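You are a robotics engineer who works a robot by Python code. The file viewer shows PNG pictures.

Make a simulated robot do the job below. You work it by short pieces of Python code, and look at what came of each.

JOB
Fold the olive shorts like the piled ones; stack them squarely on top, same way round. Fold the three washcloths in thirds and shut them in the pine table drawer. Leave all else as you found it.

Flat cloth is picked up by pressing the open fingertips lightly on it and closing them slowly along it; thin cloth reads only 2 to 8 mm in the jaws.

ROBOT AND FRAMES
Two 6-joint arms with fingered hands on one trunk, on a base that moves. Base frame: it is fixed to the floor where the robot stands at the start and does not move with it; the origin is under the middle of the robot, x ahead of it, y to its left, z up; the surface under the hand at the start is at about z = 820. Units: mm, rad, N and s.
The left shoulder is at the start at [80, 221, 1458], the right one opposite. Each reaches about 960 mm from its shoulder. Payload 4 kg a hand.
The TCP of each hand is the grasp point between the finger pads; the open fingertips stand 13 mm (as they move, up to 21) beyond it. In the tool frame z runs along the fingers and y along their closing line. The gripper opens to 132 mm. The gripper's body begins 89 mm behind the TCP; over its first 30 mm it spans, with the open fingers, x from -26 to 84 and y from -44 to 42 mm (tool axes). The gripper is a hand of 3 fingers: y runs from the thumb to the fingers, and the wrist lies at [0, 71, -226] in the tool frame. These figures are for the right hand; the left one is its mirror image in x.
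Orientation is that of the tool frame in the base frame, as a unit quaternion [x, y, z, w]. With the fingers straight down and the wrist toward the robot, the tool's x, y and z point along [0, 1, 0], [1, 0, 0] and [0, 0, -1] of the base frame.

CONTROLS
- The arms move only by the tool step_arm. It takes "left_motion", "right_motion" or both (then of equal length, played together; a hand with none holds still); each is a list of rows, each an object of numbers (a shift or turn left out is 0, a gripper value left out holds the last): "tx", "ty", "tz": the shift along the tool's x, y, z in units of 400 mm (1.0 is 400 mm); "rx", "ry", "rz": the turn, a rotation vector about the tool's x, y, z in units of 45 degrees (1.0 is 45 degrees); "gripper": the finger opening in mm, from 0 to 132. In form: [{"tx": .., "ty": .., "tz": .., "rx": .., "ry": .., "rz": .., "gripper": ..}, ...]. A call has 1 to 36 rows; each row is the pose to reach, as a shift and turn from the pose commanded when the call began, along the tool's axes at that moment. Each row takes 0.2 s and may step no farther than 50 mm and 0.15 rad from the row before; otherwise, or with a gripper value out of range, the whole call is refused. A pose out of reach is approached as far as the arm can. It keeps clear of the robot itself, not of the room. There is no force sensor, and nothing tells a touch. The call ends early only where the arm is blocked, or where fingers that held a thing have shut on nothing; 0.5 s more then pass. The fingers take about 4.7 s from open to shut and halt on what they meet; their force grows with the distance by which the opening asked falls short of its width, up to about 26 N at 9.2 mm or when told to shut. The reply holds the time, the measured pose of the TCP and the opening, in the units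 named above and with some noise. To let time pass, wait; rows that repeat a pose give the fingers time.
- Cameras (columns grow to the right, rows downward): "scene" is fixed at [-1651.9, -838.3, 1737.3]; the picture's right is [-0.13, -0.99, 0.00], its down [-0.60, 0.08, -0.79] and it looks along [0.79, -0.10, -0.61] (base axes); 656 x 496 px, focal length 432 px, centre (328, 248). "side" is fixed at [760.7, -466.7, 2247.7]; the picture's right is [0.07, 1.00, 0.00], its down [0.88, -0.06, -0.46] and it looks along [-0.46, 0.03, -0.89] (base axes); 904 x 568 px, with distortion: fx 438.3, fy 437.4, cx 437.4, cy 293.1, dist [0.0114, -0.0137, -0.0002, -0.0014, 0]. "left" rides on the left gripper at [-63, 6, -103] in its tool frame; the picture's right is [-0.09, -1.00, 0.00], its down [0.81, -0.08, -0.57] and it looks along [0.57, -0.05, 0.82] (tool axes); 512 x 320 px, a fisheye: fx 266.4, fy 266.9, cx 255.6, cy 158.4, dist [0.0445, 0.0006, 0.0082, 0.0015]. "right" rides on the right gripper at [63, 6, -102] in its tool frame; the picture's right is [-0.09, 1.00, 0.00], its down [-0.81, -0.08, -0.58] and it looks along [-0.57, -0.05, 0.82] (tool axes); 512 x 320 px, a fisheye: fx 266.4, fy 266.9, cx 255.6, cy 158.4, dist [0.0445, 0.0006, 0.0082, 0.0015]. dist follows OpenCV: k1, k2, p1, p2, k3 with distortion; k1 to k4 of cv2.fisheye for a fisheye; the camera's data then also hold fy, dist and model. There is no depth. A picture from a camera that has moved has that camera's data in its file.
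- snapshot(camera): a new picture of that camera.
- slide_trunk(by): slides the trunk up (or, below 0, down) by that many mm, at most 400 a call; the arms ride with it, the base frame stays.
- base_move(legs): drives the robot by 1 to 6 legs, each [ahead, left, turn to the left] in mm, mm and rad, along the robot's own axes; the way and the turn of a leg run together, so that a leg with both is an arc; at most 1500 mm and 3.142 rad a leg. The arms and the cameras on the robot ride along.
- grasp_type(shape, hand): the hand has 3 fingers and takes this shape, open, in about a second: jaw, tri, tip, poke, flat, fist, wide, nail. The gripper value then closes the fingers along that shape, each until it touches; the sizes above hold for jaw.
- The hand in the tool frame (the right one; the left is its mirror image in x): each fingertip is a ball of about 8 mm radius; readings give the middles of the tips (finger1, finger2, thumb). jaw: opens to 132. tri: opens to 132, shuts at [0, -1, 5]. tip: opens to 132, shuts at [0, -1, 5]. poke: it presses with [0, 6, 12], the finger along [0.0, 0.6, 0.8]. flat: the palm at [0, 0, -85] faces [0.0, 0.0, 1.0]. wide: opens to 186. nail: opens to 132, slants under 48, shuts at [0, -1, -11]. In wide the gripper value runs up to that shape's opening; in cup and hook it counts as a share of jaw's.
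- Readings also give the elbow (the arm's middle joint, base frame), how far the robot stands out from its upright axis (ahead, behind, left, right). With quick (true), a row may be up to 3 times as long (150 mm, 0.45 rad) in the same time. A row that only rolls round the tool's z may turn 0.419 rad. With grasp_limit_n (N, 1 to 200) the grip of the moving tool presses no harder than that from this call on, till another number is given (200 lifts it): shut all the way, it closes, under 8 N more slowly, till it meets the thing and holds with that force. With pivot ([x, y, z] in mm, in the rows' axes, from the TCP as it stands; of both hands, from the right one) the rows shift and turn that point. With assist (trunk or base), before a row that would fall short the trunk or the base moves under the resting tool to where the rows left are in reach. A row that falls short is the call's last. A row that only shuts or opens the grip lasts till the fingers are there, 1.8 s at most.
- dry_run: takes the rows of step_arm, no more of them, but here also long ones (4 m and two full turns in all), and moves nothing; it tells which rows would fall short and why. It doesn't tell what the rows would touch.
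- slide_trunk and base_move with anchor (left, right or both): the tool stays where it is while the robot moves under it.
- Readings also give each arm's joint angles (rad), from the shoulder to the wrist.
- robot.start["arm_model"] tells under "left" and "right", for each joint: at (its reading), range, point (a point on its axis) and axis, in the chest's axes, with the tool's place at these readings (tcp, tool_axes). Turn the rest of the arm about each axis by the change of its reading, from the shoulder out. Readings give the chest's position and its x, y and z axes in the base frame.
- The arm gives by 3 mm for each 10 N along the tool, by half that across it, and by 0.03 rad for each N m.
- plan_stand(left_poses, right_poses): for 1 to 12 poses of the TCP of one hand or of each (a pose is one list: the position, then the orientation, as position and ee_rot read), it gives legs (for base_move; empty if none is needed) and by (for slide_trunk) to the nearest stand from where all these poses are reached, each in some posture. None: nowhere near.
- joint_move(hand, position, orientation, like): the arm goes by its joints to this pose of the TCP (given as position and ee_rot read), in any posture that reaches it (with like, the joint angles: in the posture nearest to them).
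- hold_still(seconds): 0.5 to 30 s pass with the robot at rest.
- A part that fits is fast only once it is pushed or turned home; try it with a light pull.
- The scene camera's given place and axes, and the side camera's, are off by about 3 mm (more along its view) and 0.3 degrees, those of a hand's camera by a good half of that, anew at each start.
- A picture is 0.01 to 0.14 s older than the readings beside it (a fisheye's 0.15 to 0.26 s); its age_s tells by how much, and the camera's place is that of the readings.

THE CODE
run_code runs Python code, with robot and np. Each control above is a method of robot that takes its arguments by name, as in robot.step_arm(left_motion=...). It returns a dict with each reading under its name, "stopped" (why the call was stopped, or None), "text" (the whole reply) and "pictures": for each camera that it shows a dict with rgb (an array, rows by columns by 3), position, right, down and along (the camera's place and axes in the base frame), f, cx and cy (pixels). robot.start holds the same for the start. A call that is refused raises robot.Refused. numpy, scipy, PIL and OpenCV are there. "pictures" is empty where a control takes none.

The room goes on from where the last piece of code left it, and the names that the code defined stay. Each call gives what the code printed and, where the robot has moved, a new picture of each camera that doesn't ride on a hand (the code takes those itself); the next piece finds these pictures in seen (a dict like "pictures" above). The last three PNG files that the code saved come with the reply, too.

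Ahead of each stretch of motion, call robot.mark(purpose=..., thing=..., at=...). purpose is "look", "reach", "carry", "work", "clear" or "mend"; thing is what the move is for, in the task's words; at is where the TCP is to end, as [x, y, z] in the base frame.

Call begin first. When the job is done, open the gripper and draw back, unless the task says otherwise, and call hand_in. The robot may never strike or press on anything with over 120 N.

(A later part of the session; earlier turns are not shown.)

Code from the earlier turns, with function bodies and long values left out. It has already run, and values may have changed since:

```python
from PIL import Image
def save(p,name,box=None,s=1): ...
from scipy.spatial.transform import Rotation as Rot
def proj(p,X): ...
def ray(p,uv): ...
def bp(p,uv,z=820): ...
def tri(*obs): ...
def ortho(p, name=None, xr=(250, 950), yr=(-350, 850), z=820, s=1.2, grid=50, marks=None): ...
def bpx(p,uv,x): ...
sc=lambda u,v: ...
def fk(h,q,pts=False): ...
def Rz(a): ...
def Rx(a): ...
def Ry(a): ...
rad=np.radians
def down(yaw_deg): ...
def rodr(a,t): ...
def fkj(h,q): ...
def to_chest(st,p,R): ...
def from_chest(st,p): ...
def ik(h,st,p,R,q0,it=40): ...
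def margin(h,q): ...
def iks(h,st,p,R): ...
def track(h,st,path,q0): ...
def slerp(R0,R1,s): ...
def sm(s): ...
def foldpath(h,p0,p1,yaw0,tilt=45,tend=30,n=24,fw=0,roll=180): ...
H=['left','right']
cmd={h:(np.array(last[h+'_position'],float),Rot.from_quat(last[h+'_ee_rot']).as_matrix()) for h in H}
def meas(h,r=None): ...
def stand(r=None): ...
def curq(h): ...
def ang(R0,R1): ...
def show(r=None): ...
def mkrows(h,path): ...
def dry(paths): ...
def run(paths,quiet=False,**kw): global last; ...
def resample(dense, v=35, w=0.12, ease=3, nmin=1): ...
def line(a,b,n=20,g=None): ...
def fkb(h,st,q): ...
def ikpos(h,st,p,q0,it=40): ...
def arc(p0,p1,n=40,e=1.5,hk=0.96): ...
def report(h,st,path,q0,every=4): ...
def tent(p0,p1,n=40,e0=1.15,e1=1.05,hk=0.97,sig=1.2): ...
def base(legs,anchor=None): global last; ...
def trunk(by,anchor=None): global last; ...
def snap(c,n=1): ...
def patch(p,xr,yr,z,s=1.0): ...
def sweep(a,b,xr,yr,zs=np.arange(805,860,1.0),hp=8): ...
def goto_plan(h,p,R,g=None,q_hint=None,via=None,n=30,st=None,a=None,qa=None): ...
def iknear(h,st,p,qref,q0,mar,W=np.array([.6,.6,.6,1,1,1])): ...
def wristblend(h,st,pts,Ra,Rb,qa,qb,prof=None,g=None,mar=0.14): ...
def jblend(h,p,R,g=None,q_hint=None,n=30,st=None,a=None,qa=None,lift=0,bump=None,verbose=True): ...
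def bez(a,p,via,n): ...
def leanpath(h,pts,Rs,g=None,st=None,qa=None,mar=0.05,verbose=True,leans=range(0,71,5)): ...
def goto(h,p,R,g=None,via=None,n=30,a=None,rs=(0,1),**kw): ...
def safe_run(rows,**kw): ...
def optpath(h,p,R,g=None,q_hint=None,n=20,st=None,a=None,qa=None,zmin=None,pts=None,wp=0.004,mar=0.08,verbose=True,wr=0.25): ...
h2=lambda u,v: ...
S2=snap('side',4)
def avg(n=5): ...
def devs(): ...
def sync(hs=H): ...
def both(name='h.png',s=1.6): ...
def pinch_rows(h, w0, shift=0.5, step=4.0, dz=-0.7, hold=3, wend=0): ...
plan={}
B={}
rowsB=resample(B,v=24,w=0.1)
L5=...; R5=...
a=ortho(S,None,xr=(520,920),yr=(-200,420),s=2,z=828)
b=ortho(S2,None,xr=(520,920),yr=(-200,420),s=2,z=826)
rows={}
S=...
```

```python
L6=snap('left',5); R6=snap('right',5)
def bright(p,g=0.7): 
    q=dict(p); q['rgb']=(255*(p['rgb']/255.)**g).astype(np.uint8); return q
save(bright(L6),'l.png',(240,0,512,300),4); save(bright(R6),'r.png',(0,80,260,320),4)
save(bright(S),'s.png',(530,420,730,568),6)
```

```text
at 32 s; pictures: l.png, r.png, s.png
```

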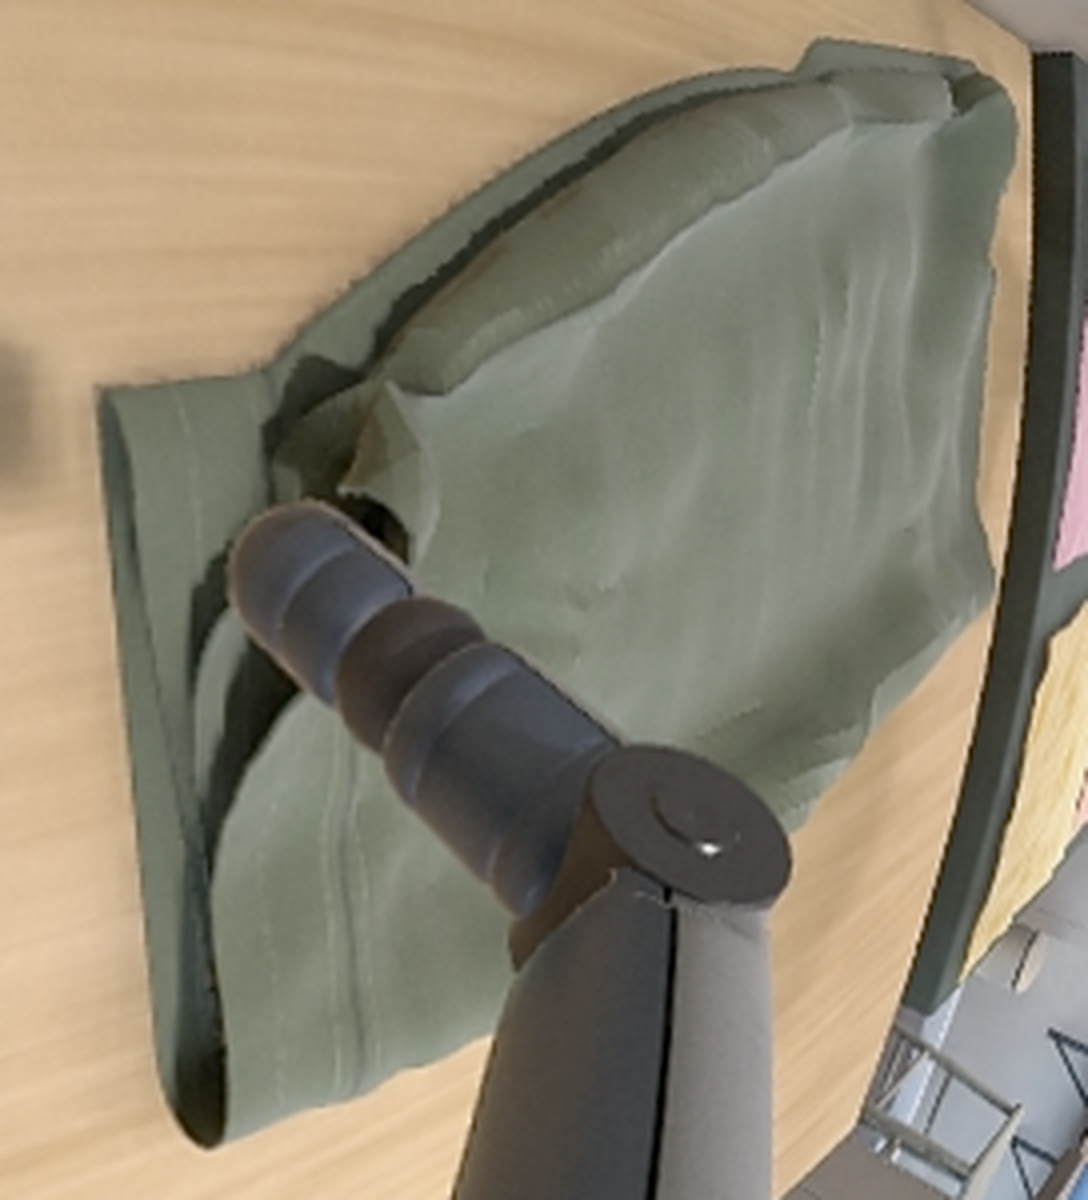

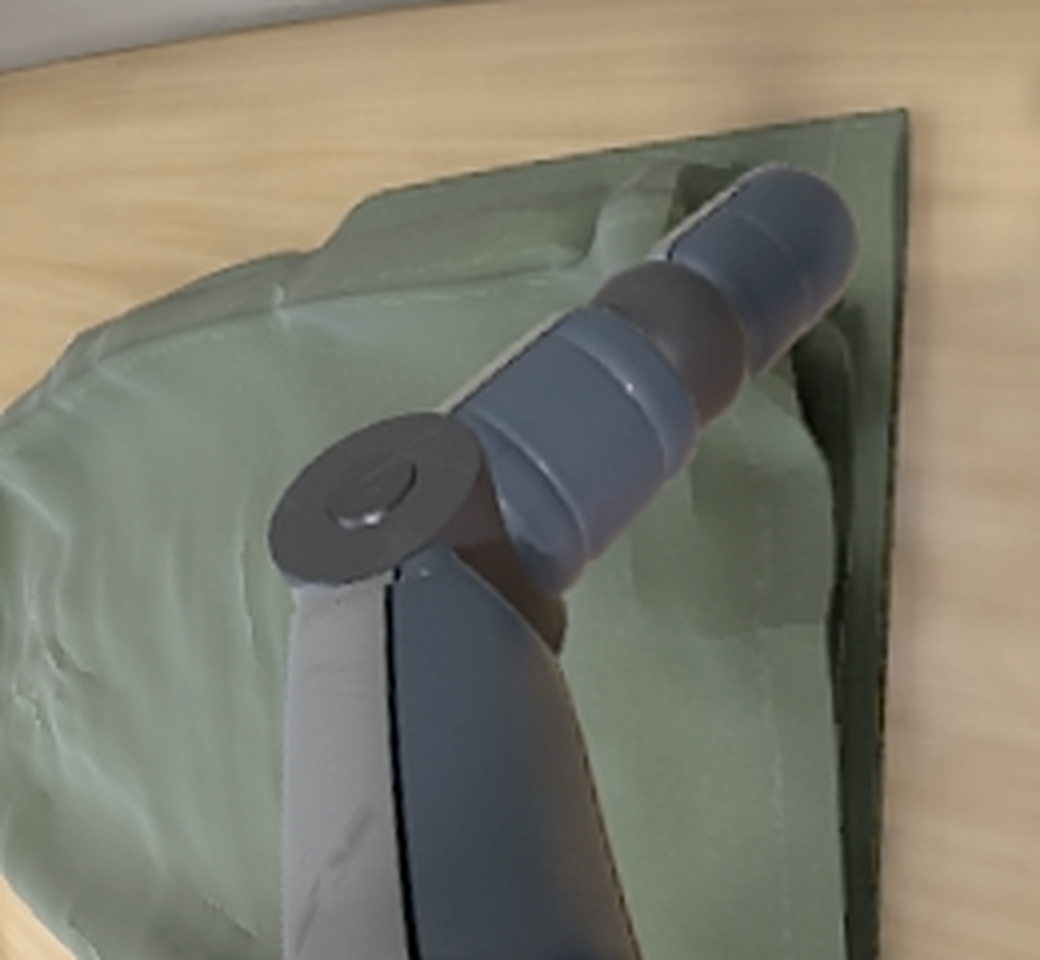

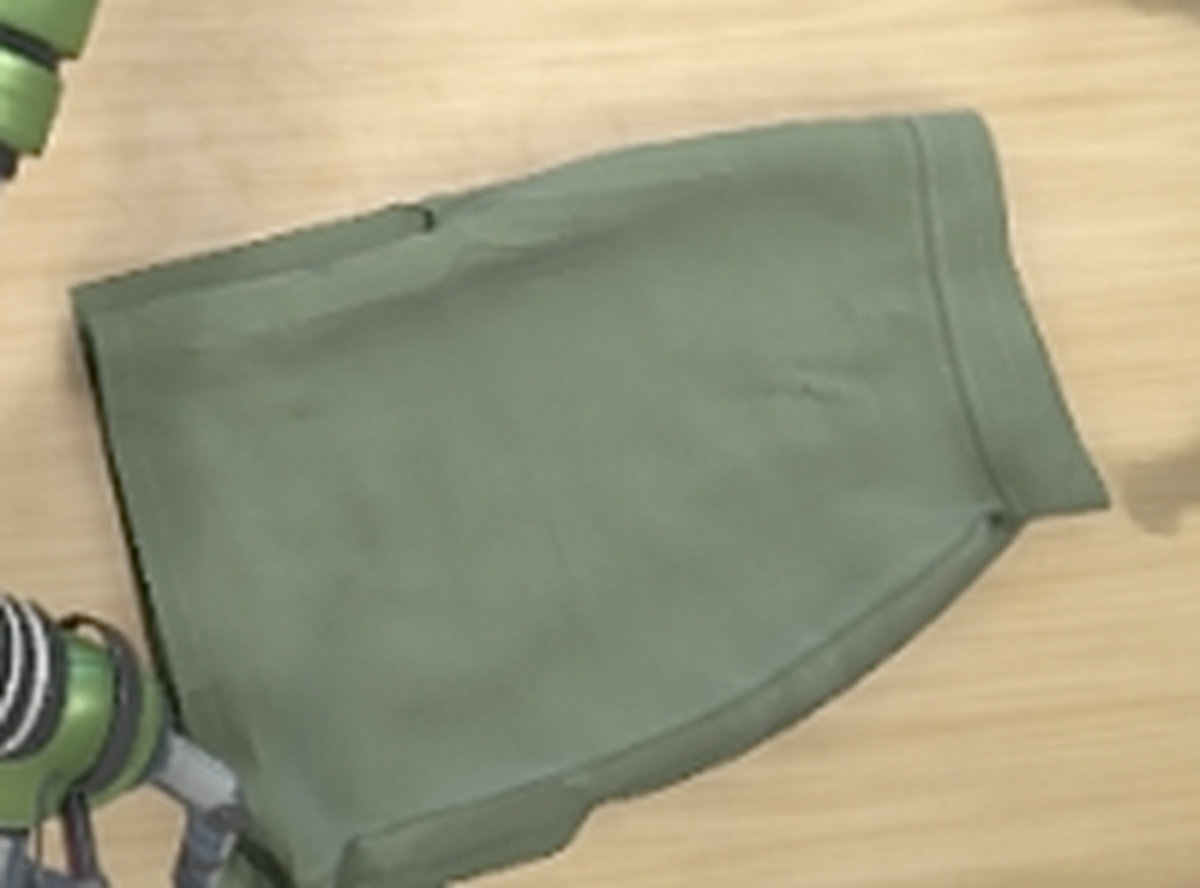

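```python
def tips_tool(w):
    return np.array([[12,w/2+8,5.2],[-12,w/2+8,5.2],[0,-w/2-8.5,4.]])
def pose_tips(T,F,zb,lean=0,lean_dir=0):
    # thumb over T, fingers over F (xy), lowest finger and thumb both with their underside at zb; lean about the closing line toward heading lean_dir
    T=np.array(T,float); F=np.array(F,float); d=F-T; w=np.linalg.norm(d)-16.5
    R=down(np.degrees(np.arctan2(d[1],d[0]))); f=np.array([np.cos(rad(lean_dir)),np.sin(rad(lean_dir)),0])
    s=1 if R[:,0]@f>0 else -1
    R=R@Ry(s*rad(lean)); t=tips_tool(w)
    for i in range(4):
        z=(t@R.T)[:,2]; e=(min(z[:2])-z[2])/(w+16.5)
        ax=np.cross(R[:,1],[0,0,1.]); ax/=np.linalg.norm(ax); R=Rot.from_rotvec(-ax*e).as_matrix()@R
    W=t@R.T; p=np.r_[T-W[2,:2],zb+8-W[2,2]]
    return p,R,w
st=stand(); land={}; endp={}
land['right']=pose_tips((850,35),(866,-76),825,18); endp['right']=pose_tips((876,39),(895,-100),824.5,18)
land['left']=pose_tips((812,165),(748,263),825,10); endp['left']=pose_tips((833,176),(768,294),824.5,10)
D={}
for h in H:
    p,R,w=land[h]; print(h,p,w,endp[h][0],endp[h][2])
    D[h]=goto(h,p,R,g=w,via=[p[0],p[1],930],rs=(0,0.7)); ik(h,st,*endp[h][:2],leanpath.q)
    print(ik(h,st,*endp[h][:2],leanpath.q))
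rows=resample(D,v=22,w=0.08,nmin=14)
robot.mark(purpose='work',thing='olive shorts',at=endp['right'][0].round().tolist())
if safe_run(rows):
    L7,R7=both(); S=snap('side',3); ortho(S,'o.png',xr=(520,920),yr=(-200,420),s=2,z=828)
```

```text
left [779.35 213.72 838.58] 100.54699910719626 [799.83 234.78 838.08] 118.21822445385777
left lean 0 err 0.000 q [-0.22  0.16  1.43  0.41 -1.02  2.2 ] margins [1.5  1.24 0.9  1.76 0.28 0.78] OK
(array([-0.16,  0.21,  1.36,  0.49, -1.07,  2.04]), np.float64(0.0001369228810626779))
right [856.78 -20.71 839.23] 95.64722466472365 [884.29 -30.74 838.73] 123.79255147726127
right lean 0 err 0.001 q [-0.01  0.39  1.09  0.71 -1.35  1.2 ] margins [1.52 1.5  1.08 1.79 0.46 1.73] OK
(array([ 0.01,  0.49,  0.93,  0.73, -1.31,  1.15]), np.float64(0.0001425468528973904))
t 35.1 stopped: None stand [ 196.5  124.3   -0.  1458.3]
  left [779.4 213.9 838.9] dev [0.05 0.18 0.32] ang 0.007 w 101.9 q [-0.22  0.17  1.42  0.4  -1.02  2.2 ] tips [[-11.7, 57.9, 6.2], [12.1, 58.0, 6.7], [-0.3, -59.2, 3.3]]
  right [856.6 -20.7 839.7] dev [-0.18  0.01  0.47] ang 0.003 w 95.5 q [-0.01  0.4   1.07  0.71 -1.34  1.2 ] tips [[11.8, 54.9, 5.6], [-12.4, 55.4, 6.4], [0.0, -56.6, 4.9]]
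at 35 s; pictures: scene, side, h.png, o.png
```

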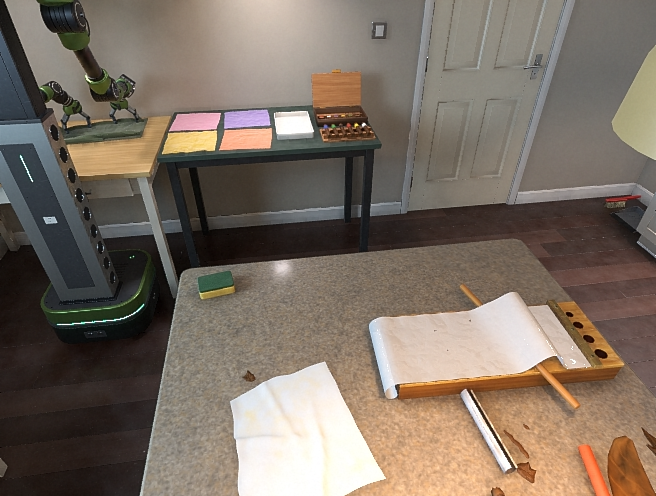

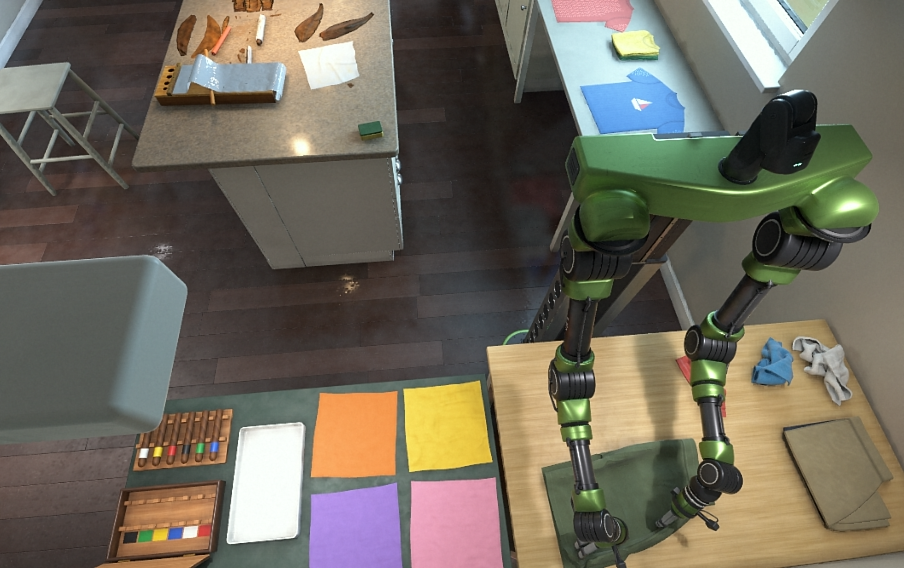

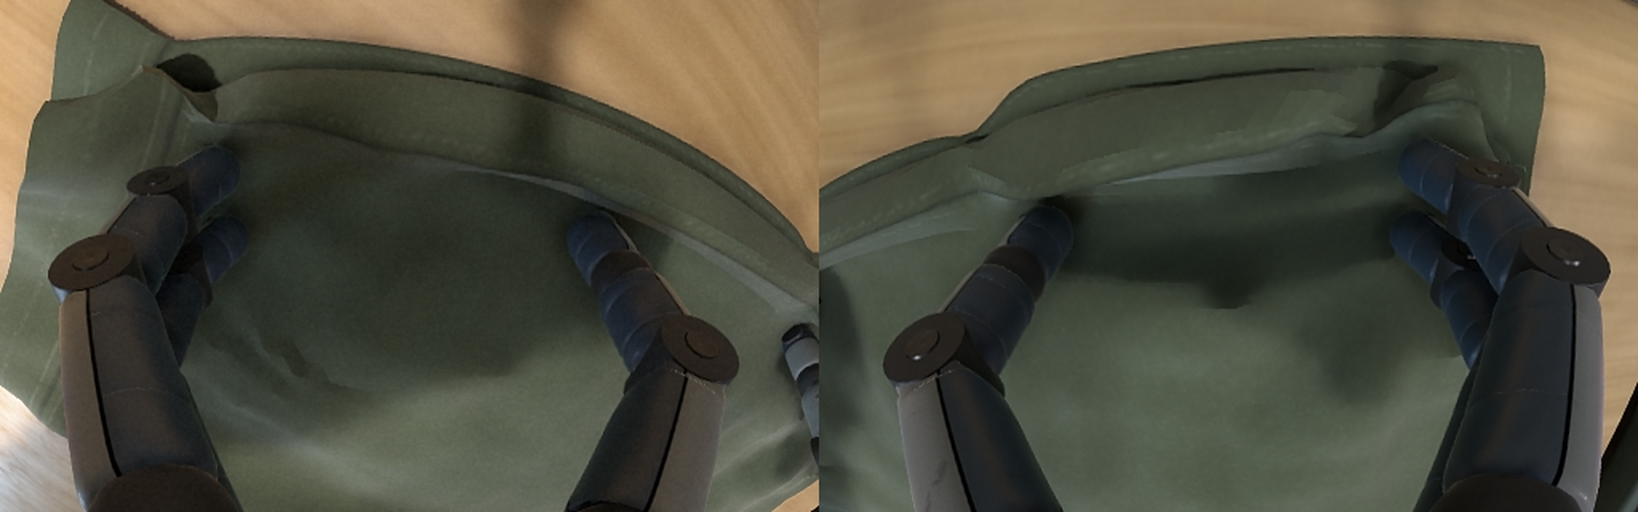

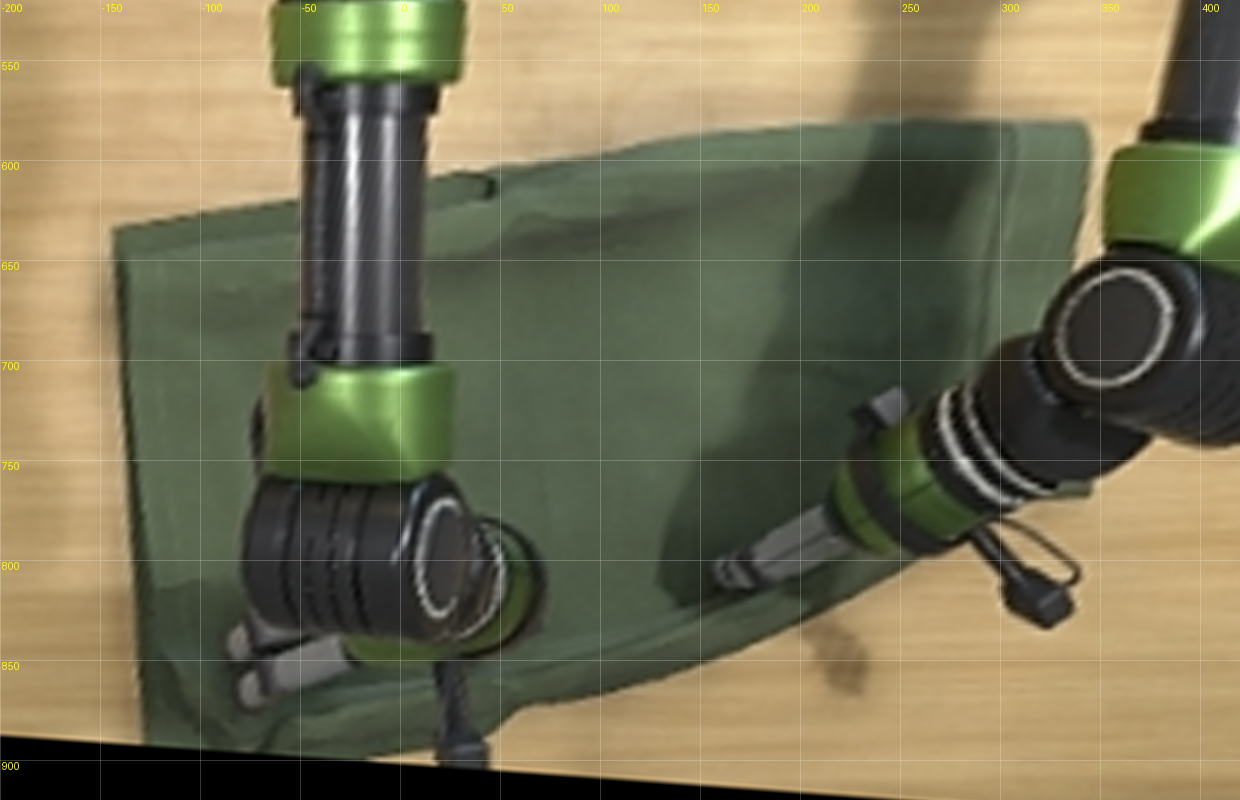

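```python
rows={}
for h in H:
    a=cmd[h]; b=endp[h]; n=8
    rows[h]=[(a[0]+(b[0]-a[0])*i/n-np.array([0,0,0.5]),slerp(a[1],b[1],i/n),float(land[h][2]+(b[2]-land[h][2])*(2*((i+1)//2))/n)) for i in range(1,n+1)]
run(rows); L7,R7=both(); S=snap('side',3); ortho(S,'o.png',xr=(520,920),yr=(-200,420),s=2,z=828)
```

```text
t 37.4 stopped: None stand [ 196.5  124.3   -0.  1458.3]
  left [800.7 234.5 838.9] dev [ 0.87 -0.28  1.32] ang 0.005 w 119.3 q [-0.16  0.23  1.35  0.49 -1.06  2.04] tips [[-11.6, 64.4, 6.2], [11.8, 65.3, 4.9], [0.4, -65.7, 5.3]]
  right [884.4 -30.6 839. ] dev [0.11 0.14 0.77] ang 0.004 w 124.6 q [ 0.01  0.51  0.9   0.73 -1.31  1.15] tips [[11.9, 70.5, 4.8], [-12.5, 70.2, 6.5], [0.7, -71.2, 3.4]]
at 38 s; pictures: scene, side, h.png, o.png
```

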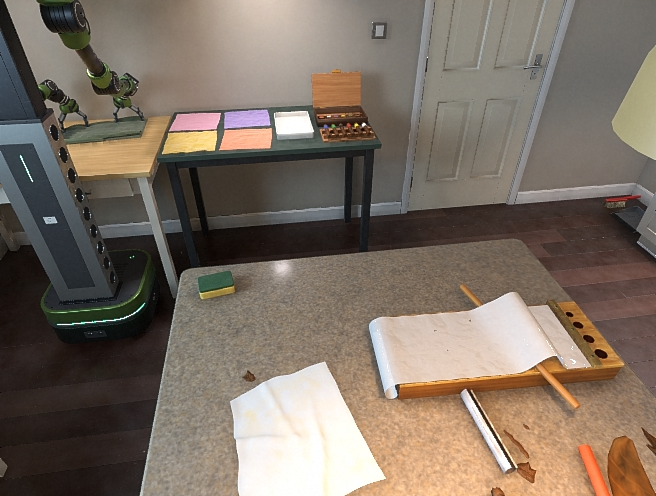

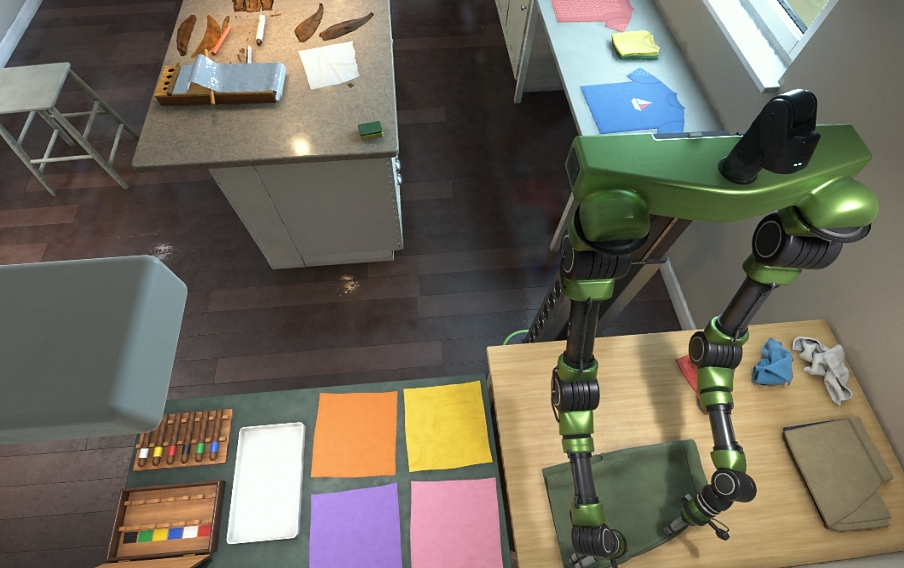

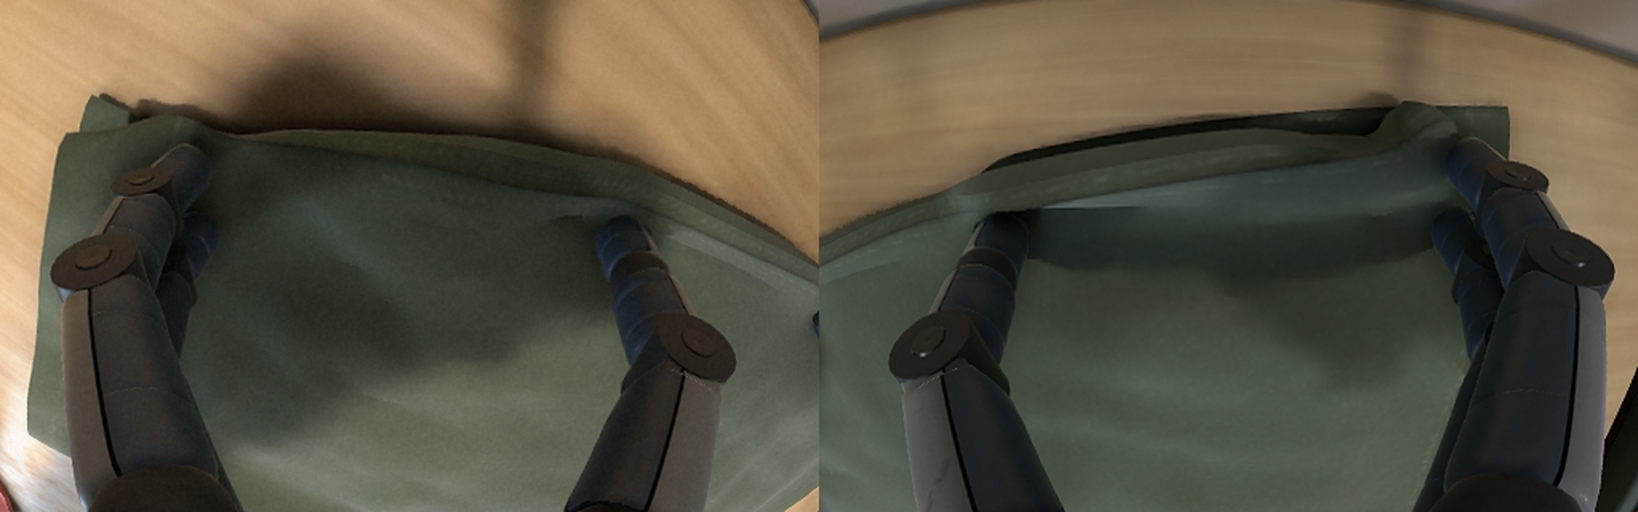

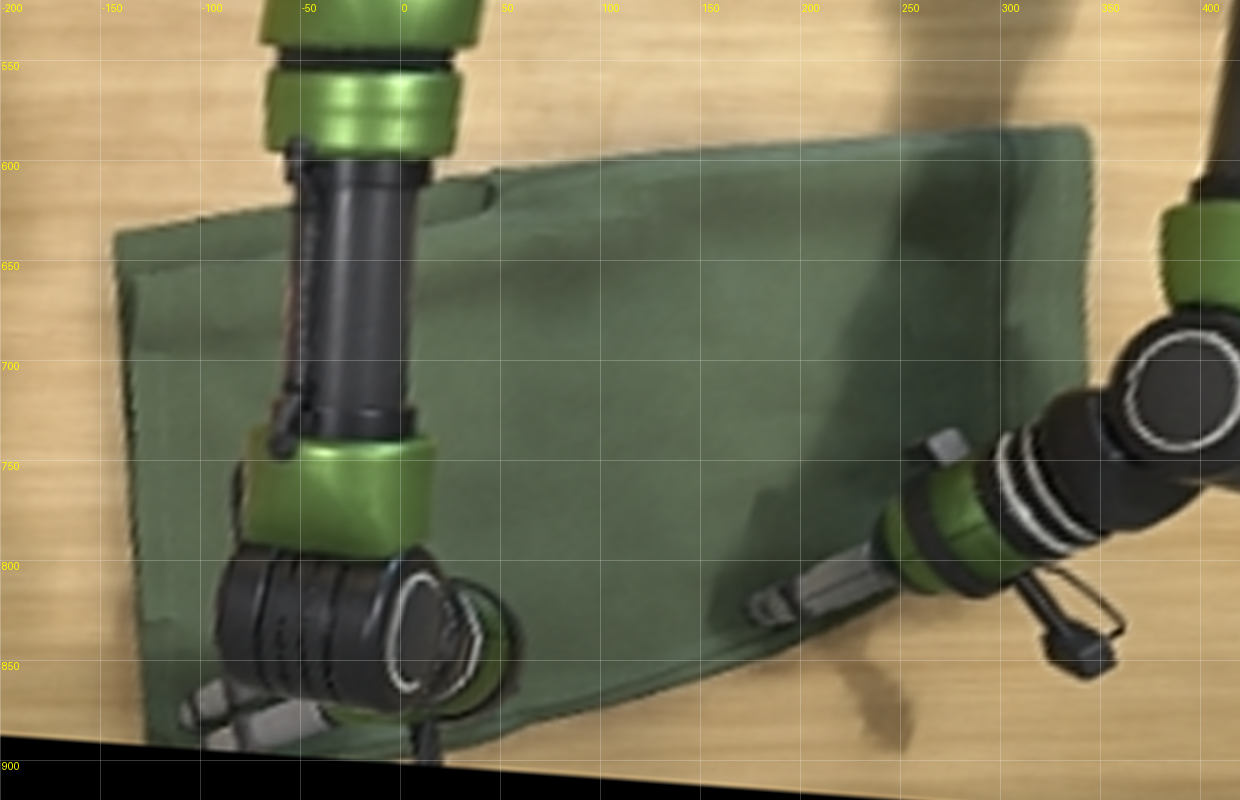

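```python
def segd(a,b,c,d):
    A=a+(b-a)*np.linspace(0,1,14)[:,None]; B=c+(d-c)*np.linspace(0,1,14)[:,None]
    return np.linalg.norm(A[:,None]-B[None],axis=2).min()
def armsegs(h,st,q):
    p,R,ps=fkb(h,st,q); palm=p+R@np.array([0,0,-115.])
    return [(ps[1],ps[2]),(ps[2],ps[4]),(ps[4],palm),(palm,p)]
def armdist(st,ql,qr): return min(segd(*a,*b) for a in armsegs('left',st,ql) for b in armsegs('right',st,qr))
def ori(yaw,tilt,lean): return Ry(-rad(lean))@Rx(rad(tilt))@down(yaw)
HL=[0,0.2,1.3,0.5,-1.3,1.2]
def test(st,pl,Rl,pr,Rr):
    ql,el=ik('left',st,pl,Rl,HL,80); qr,er=ik('right',st,pr,Rr,HL,80)
    return 'L e%.2f m%.2f R e%.2f m%.2f d%.0f'%(el,margin('left',ql).min(),er,margin('right',qr).min(),armdist(st,ql,qr)),ql,qr
print('pick',test(stand(),[632,82,838],ori(93,0,0),[868,96,838],ori(-87,0,12)))
for z in (1458,1585):
  for ln in (0,25,45):
    print('hang',z,ln,test((196,124,0,z),[632,82,1150],ori(93,0,ln),[868,96,1150],ori(-87,0,ln))[0])
for st in [(130,300,rad(50),1458),(130,330,rad(50),1500),(130,380,rad(45),1458),(150,400,rad(35),1480),(150,440,rad(30),1480),(110,330,rad(60),1458)]:
    print(np.array(st))
    print('  top',test(st,[586,920,1140],ori(94,45,10),[821,937,1140],ori(-86,25,25))[0],'| touch',test(st,[586,920,1075],ori(94,45,10),[821,937,1075],ori(-86,25,25))[0],'| end',test(st,[605,645,872],ori(94,40,0),[840,662,872],ori(-86,25,20))[0])
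```

```text
pick ('L e0.00 m0.74 R e0.00 m0.81 d164', array([-0.5 ,  0.04,  1.58,  0.61, -1.27,  2.05]), array([-0.22,  0.55,  0.85,  0.71, -1.17,  1.45]))
hang 1458 0 L e0.01 m0.00 R e0.00 m0.10 d103
hang 1458 25 L e0.00 m0.17 R e0.00 m0.29 d99
hang 1458 45 L e0.00 m0.09 R e0.00 m0.58 d94
hang 1585 0 L e0.00 m0.29 R e0.00 m0.31 d127
hang 1585 25 L e0.00 m0.36 R e0.00 m0.55 d112
hang 1585 45 L e0.00 m0.34 R e0.00 m0.84 d108
[ 130.    300.      0.87 1458.  ]
  top L e0.00 m0.18 R e0.00 m0.64 d185 | touch L e0.00 m0.32 R e0.00 m0.33 d186 | end L e0.00 m0.63 R e0.00 m0.98 d145
[ 130.    330.      0.87 1500.  ]
  top L e0.00 m0.24 R e0.00 m0.78 d183 | touch L e0.00 m0.39 R e0.00 m0.52 d184 | end L e0.00 m0.47 R e0.00 m0.86 d138
[ 130.    380.      0.79 1458.  ]
  top L e0.00 m0.05 R e0.00 m1.01 d179 | touch L e0.00 m0.20 R e0.00 m0.87 d180 | end L e0.00 m0.57 R e0.00 m1.00 d131
[ 150.    400.      0.61 1480.  ]
  top L e0.02 m0.00 R e0.00 m0.88 d180 | touch L e0.00 m0.15 R e0.00 m0.70 d181 | end L e0.00 m0.52 R e0.00 m0.97 d134
[ 150.    440.      0.52 1480.  ]
  top L e0.08 m0.00 R e0.00 m0.95 d175 | touch L e0.00 m0.11 R e0.00 m0.79 d177 | end L e0.00 m0.51 R e0.00 m0.97 d126
[ 110.    330.      1.05 1458.  ]
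  top L e0.00 m0.31 R e0.00 m1.04 d179 | touch L e0.00 m0.46 R e0.00 m0.92 d179 | end L e0.06 m0.00 R e0.00 m0.99 d135
at 38 s; pictures: none, as the robot has not moved
```

```python
rows={}
for h,d in [('right',np.array([11,-3,0.])),('left',np.array([8,7,0.]))]:
    p,R=cmd[h]; R2_=Ry(-rad(3))@R
    rows[h]=[(p+d*i/3,slerp(R,R2_,i/3),None) for i in (1,2,3)]
pl=pose_tips((634,44),(630,120),826,0); pr=pose_tips((864,134),(869,58),826,10)
print(pl[0],pl[2],pr[0],pr[2])
D={}
for h,t in [('left',pl),('right',pr)]:
    a=rows[h][-1]; e=t[0]+np.array([0,0,40])
    D[h]=goto(h,e,t[1],g=60.,a=a,via=[a[0]+np.array([0,0,65]),e+np.array([0,0,25])],rs=(0.15,1))
r2=resample(D,v=25,w=0.08,nmin=13)
for h in H: rows[h]+= [(w[0],w[1],w[2] if i>1 else None) for i,w in enumerate(r2[h])]
robot.mark(purpose='work',thing='olive shorts',at=rows['right'][2][0].round().tolist())
t=dry(rows); print(t)
if 'every row' in t:
    robot.mark(purpose='reach',thing='olive shorts',at=pr[0].round().tolist())
    run(rows); L8,R8=both(); S=snap('side',3); ortho(S,'o.png',xr=(520,920),yr=(-200,420),s=2,z=828)
    a=ortho(R8,None,xr=(700,980),yr=(-160,360),s=2,z=828); b=ortho(L8,None,xr=(520,800),yr=(-160,360),s=2,z=830)
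    Image.fromarray(np.vstack([np.array(b),np.array(a)])).save('o2.png')
```

```text
[631.99  82.18 838.6 ] 59.605190361761785 [865.81  95.91 839.58] 59.664296097318456
left lean 0 err 0.001 q [-0.51  0.05  1.7   0.58 -1.37  2.13] margins [1.35 1.18 0.82 2.31 0.65 0.82] OK
right lean 0 err 0.000 q [-0.23  0.54  1.    0.64 -1.31  1.57] margins [1.64 1.61 0.96 2.13 0.63 1.43] OK
every row is in reach
left fingertips at the last pose, as now bent (base frame): [[642.0, 142.0, 873.0], [618.0, 141.0, 873.0], [636.0, 20.0, 872.0]]
right fingertips at the last pose, as now bent (base frame): [[884.0, 27.0, 880.0], [860.0, 25.0, 875.0], [862.0, 168.0, 872.0]]
t 41.8 stopped: None stand [ 196.5  124.3   -0.  1458.3]
  left [632.7  81.8 878.6] dev [ 0.71 -0.38 -0.  ] ang 0.004 w 60.2 q [-0.51  0.06  1.69  0.57 -1.37  2.12] tips [[-11.7, 38.1, 4.4], [13.0, 37.8, 4.8], [-0.9, -38.2, 4.2]]
  right [865.7  96.4 879.4] dev [-0.11  0.49 -0.18] ang 0.001 w 59.4 q [-0.23  0.55  0.98  0.65 -1.3   1.56] tips [[12.5, 37.7, 4.3], [-12.0, 37.8, 5.7], [0.0, -38.8, 4.4]]
at 42 s; pictures: scene, side, h.png, o.png, o2.png
```

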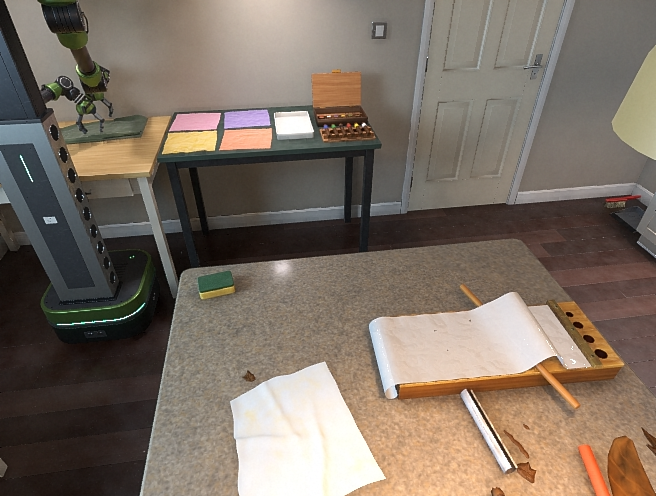

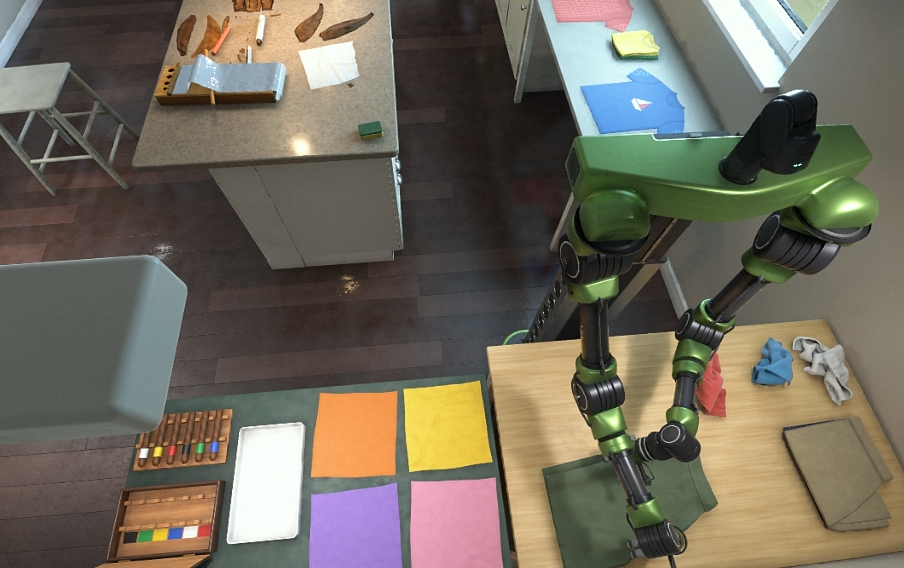

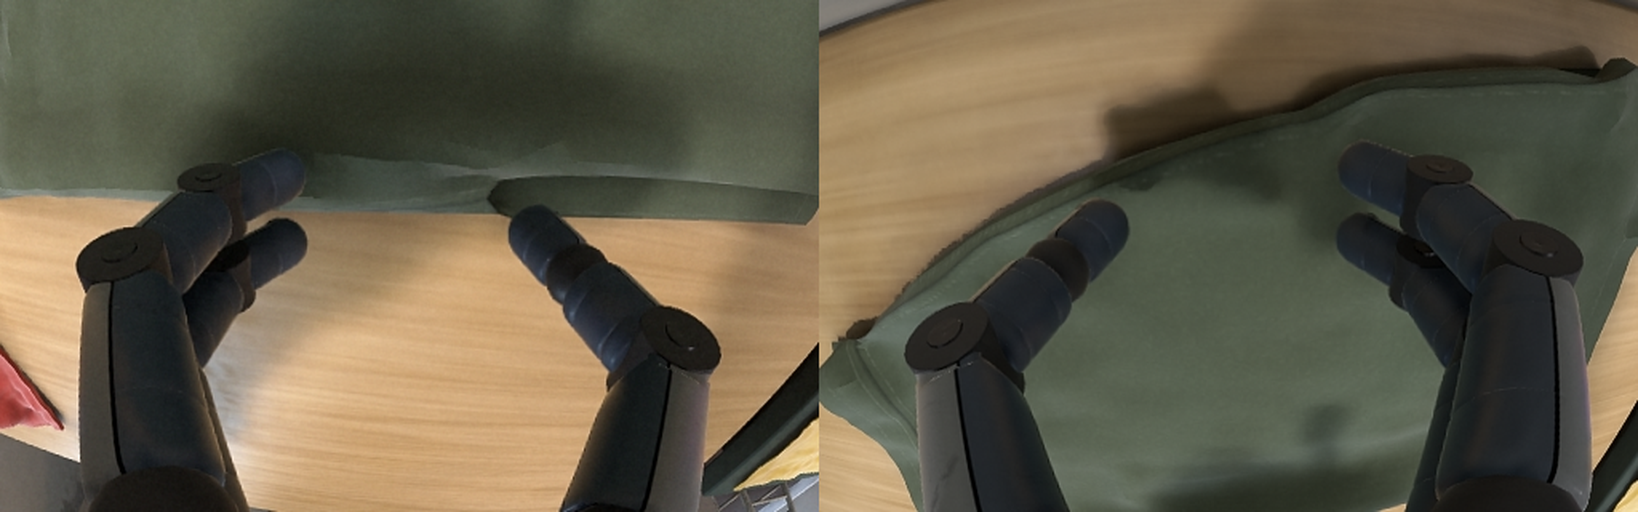

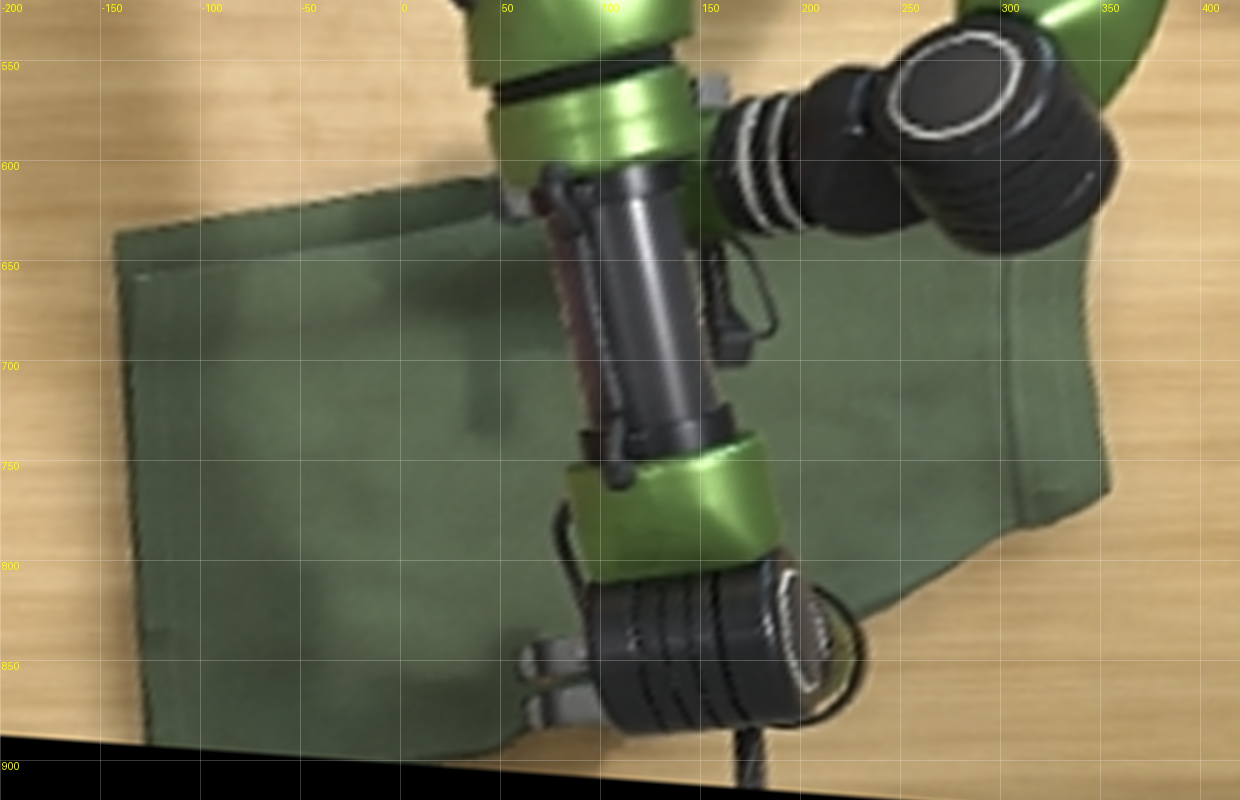

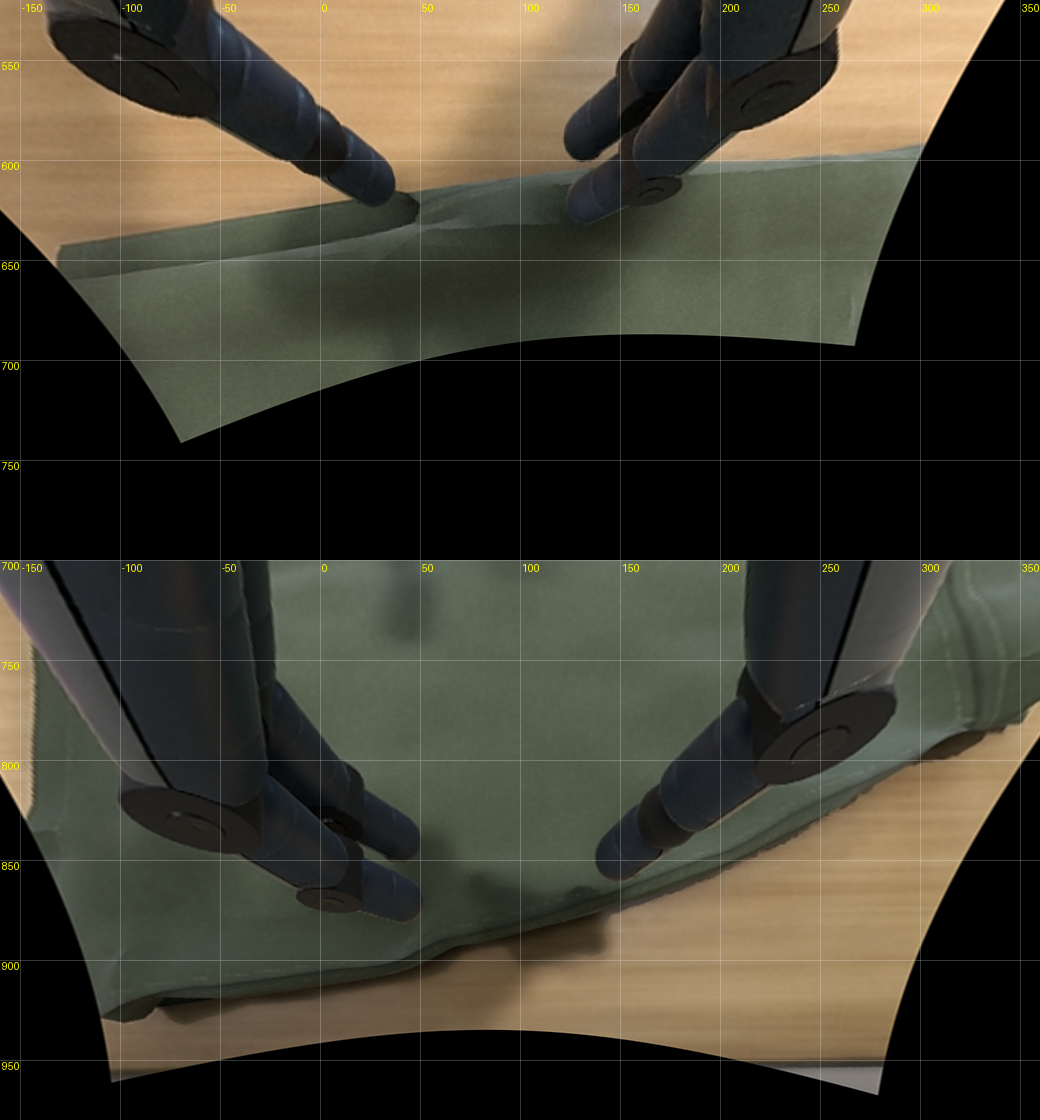

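```python
pl=pose_tips((645,46),(640,122),822.5,0); pr=pose_tips((860,134),(866,58),822.5,6)
rows=resample({'left':line(cmd['left'],pl),'right':line(cmd['right'],pr)},v=12,w=0.05)
if safe_run(rows):
    both('h0.png')
    run({h:pinch_rows(h,60,shift=0,dz=-0.5,step=4.5) for h in H})
    L9,R9=both(); S=snap('side',3); ortho(S,'o.png',xr=(520,920),yr=(-200,420),s=2,z=828)
```

```text
t 43.4 stopped: None stand [ 196.5  124.3   -0.  1458.5]
  left [642.1  83.9 837.5] dev [-0.39 -0.28  2.4 ] ang 0.004 w 60.2 q [-0.49  0.08  1.54  0.59 -1.27  2.05] tips [[-11.7, 38.1, 4.4], [13.0, 37.8, 4.8], [-0.9, -38.2, 4.2]]
  right [863.8  96.  838.4] dev [1.21 0.14 2.69] ang 0.007 w 59.6 q [-0.22  0.66  0.67  0.7  -1.21  1.46] tips [[12.5, 37.7, 4.3], [-11.8, 37.8, 4.9], [0.0, -38.8, 4.4]]
t 48.2 stopped: None stand [ 196.5  124.3   -0.  1458.3]
  left [643.6  83.9 836.8] dev [ 1.11 -0.28  2.2 ] ang 0.005 w 15.4 q [-0.49  0.08  1.53  0.59 -1.26  2.05] tips [[-12.4, 12.0, 2.8], [11.4, 11.0, 3.4], [0.1, -7.5, 0.1]]
  right [863.8  95.8 837. ] dev [ 1.21 -0.06  1.79] ang 0.005 w 14.6 q [-0.22  0.66  0.67  0.7  -1.21  1.45] tips [[11.9, 9.7, 2.8], [-12.4, 11.3, 3.5], [0.0, -9.5, 0.7]]
at 48 s; pictures: scene, side, h0.png, h.png, o.png
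```

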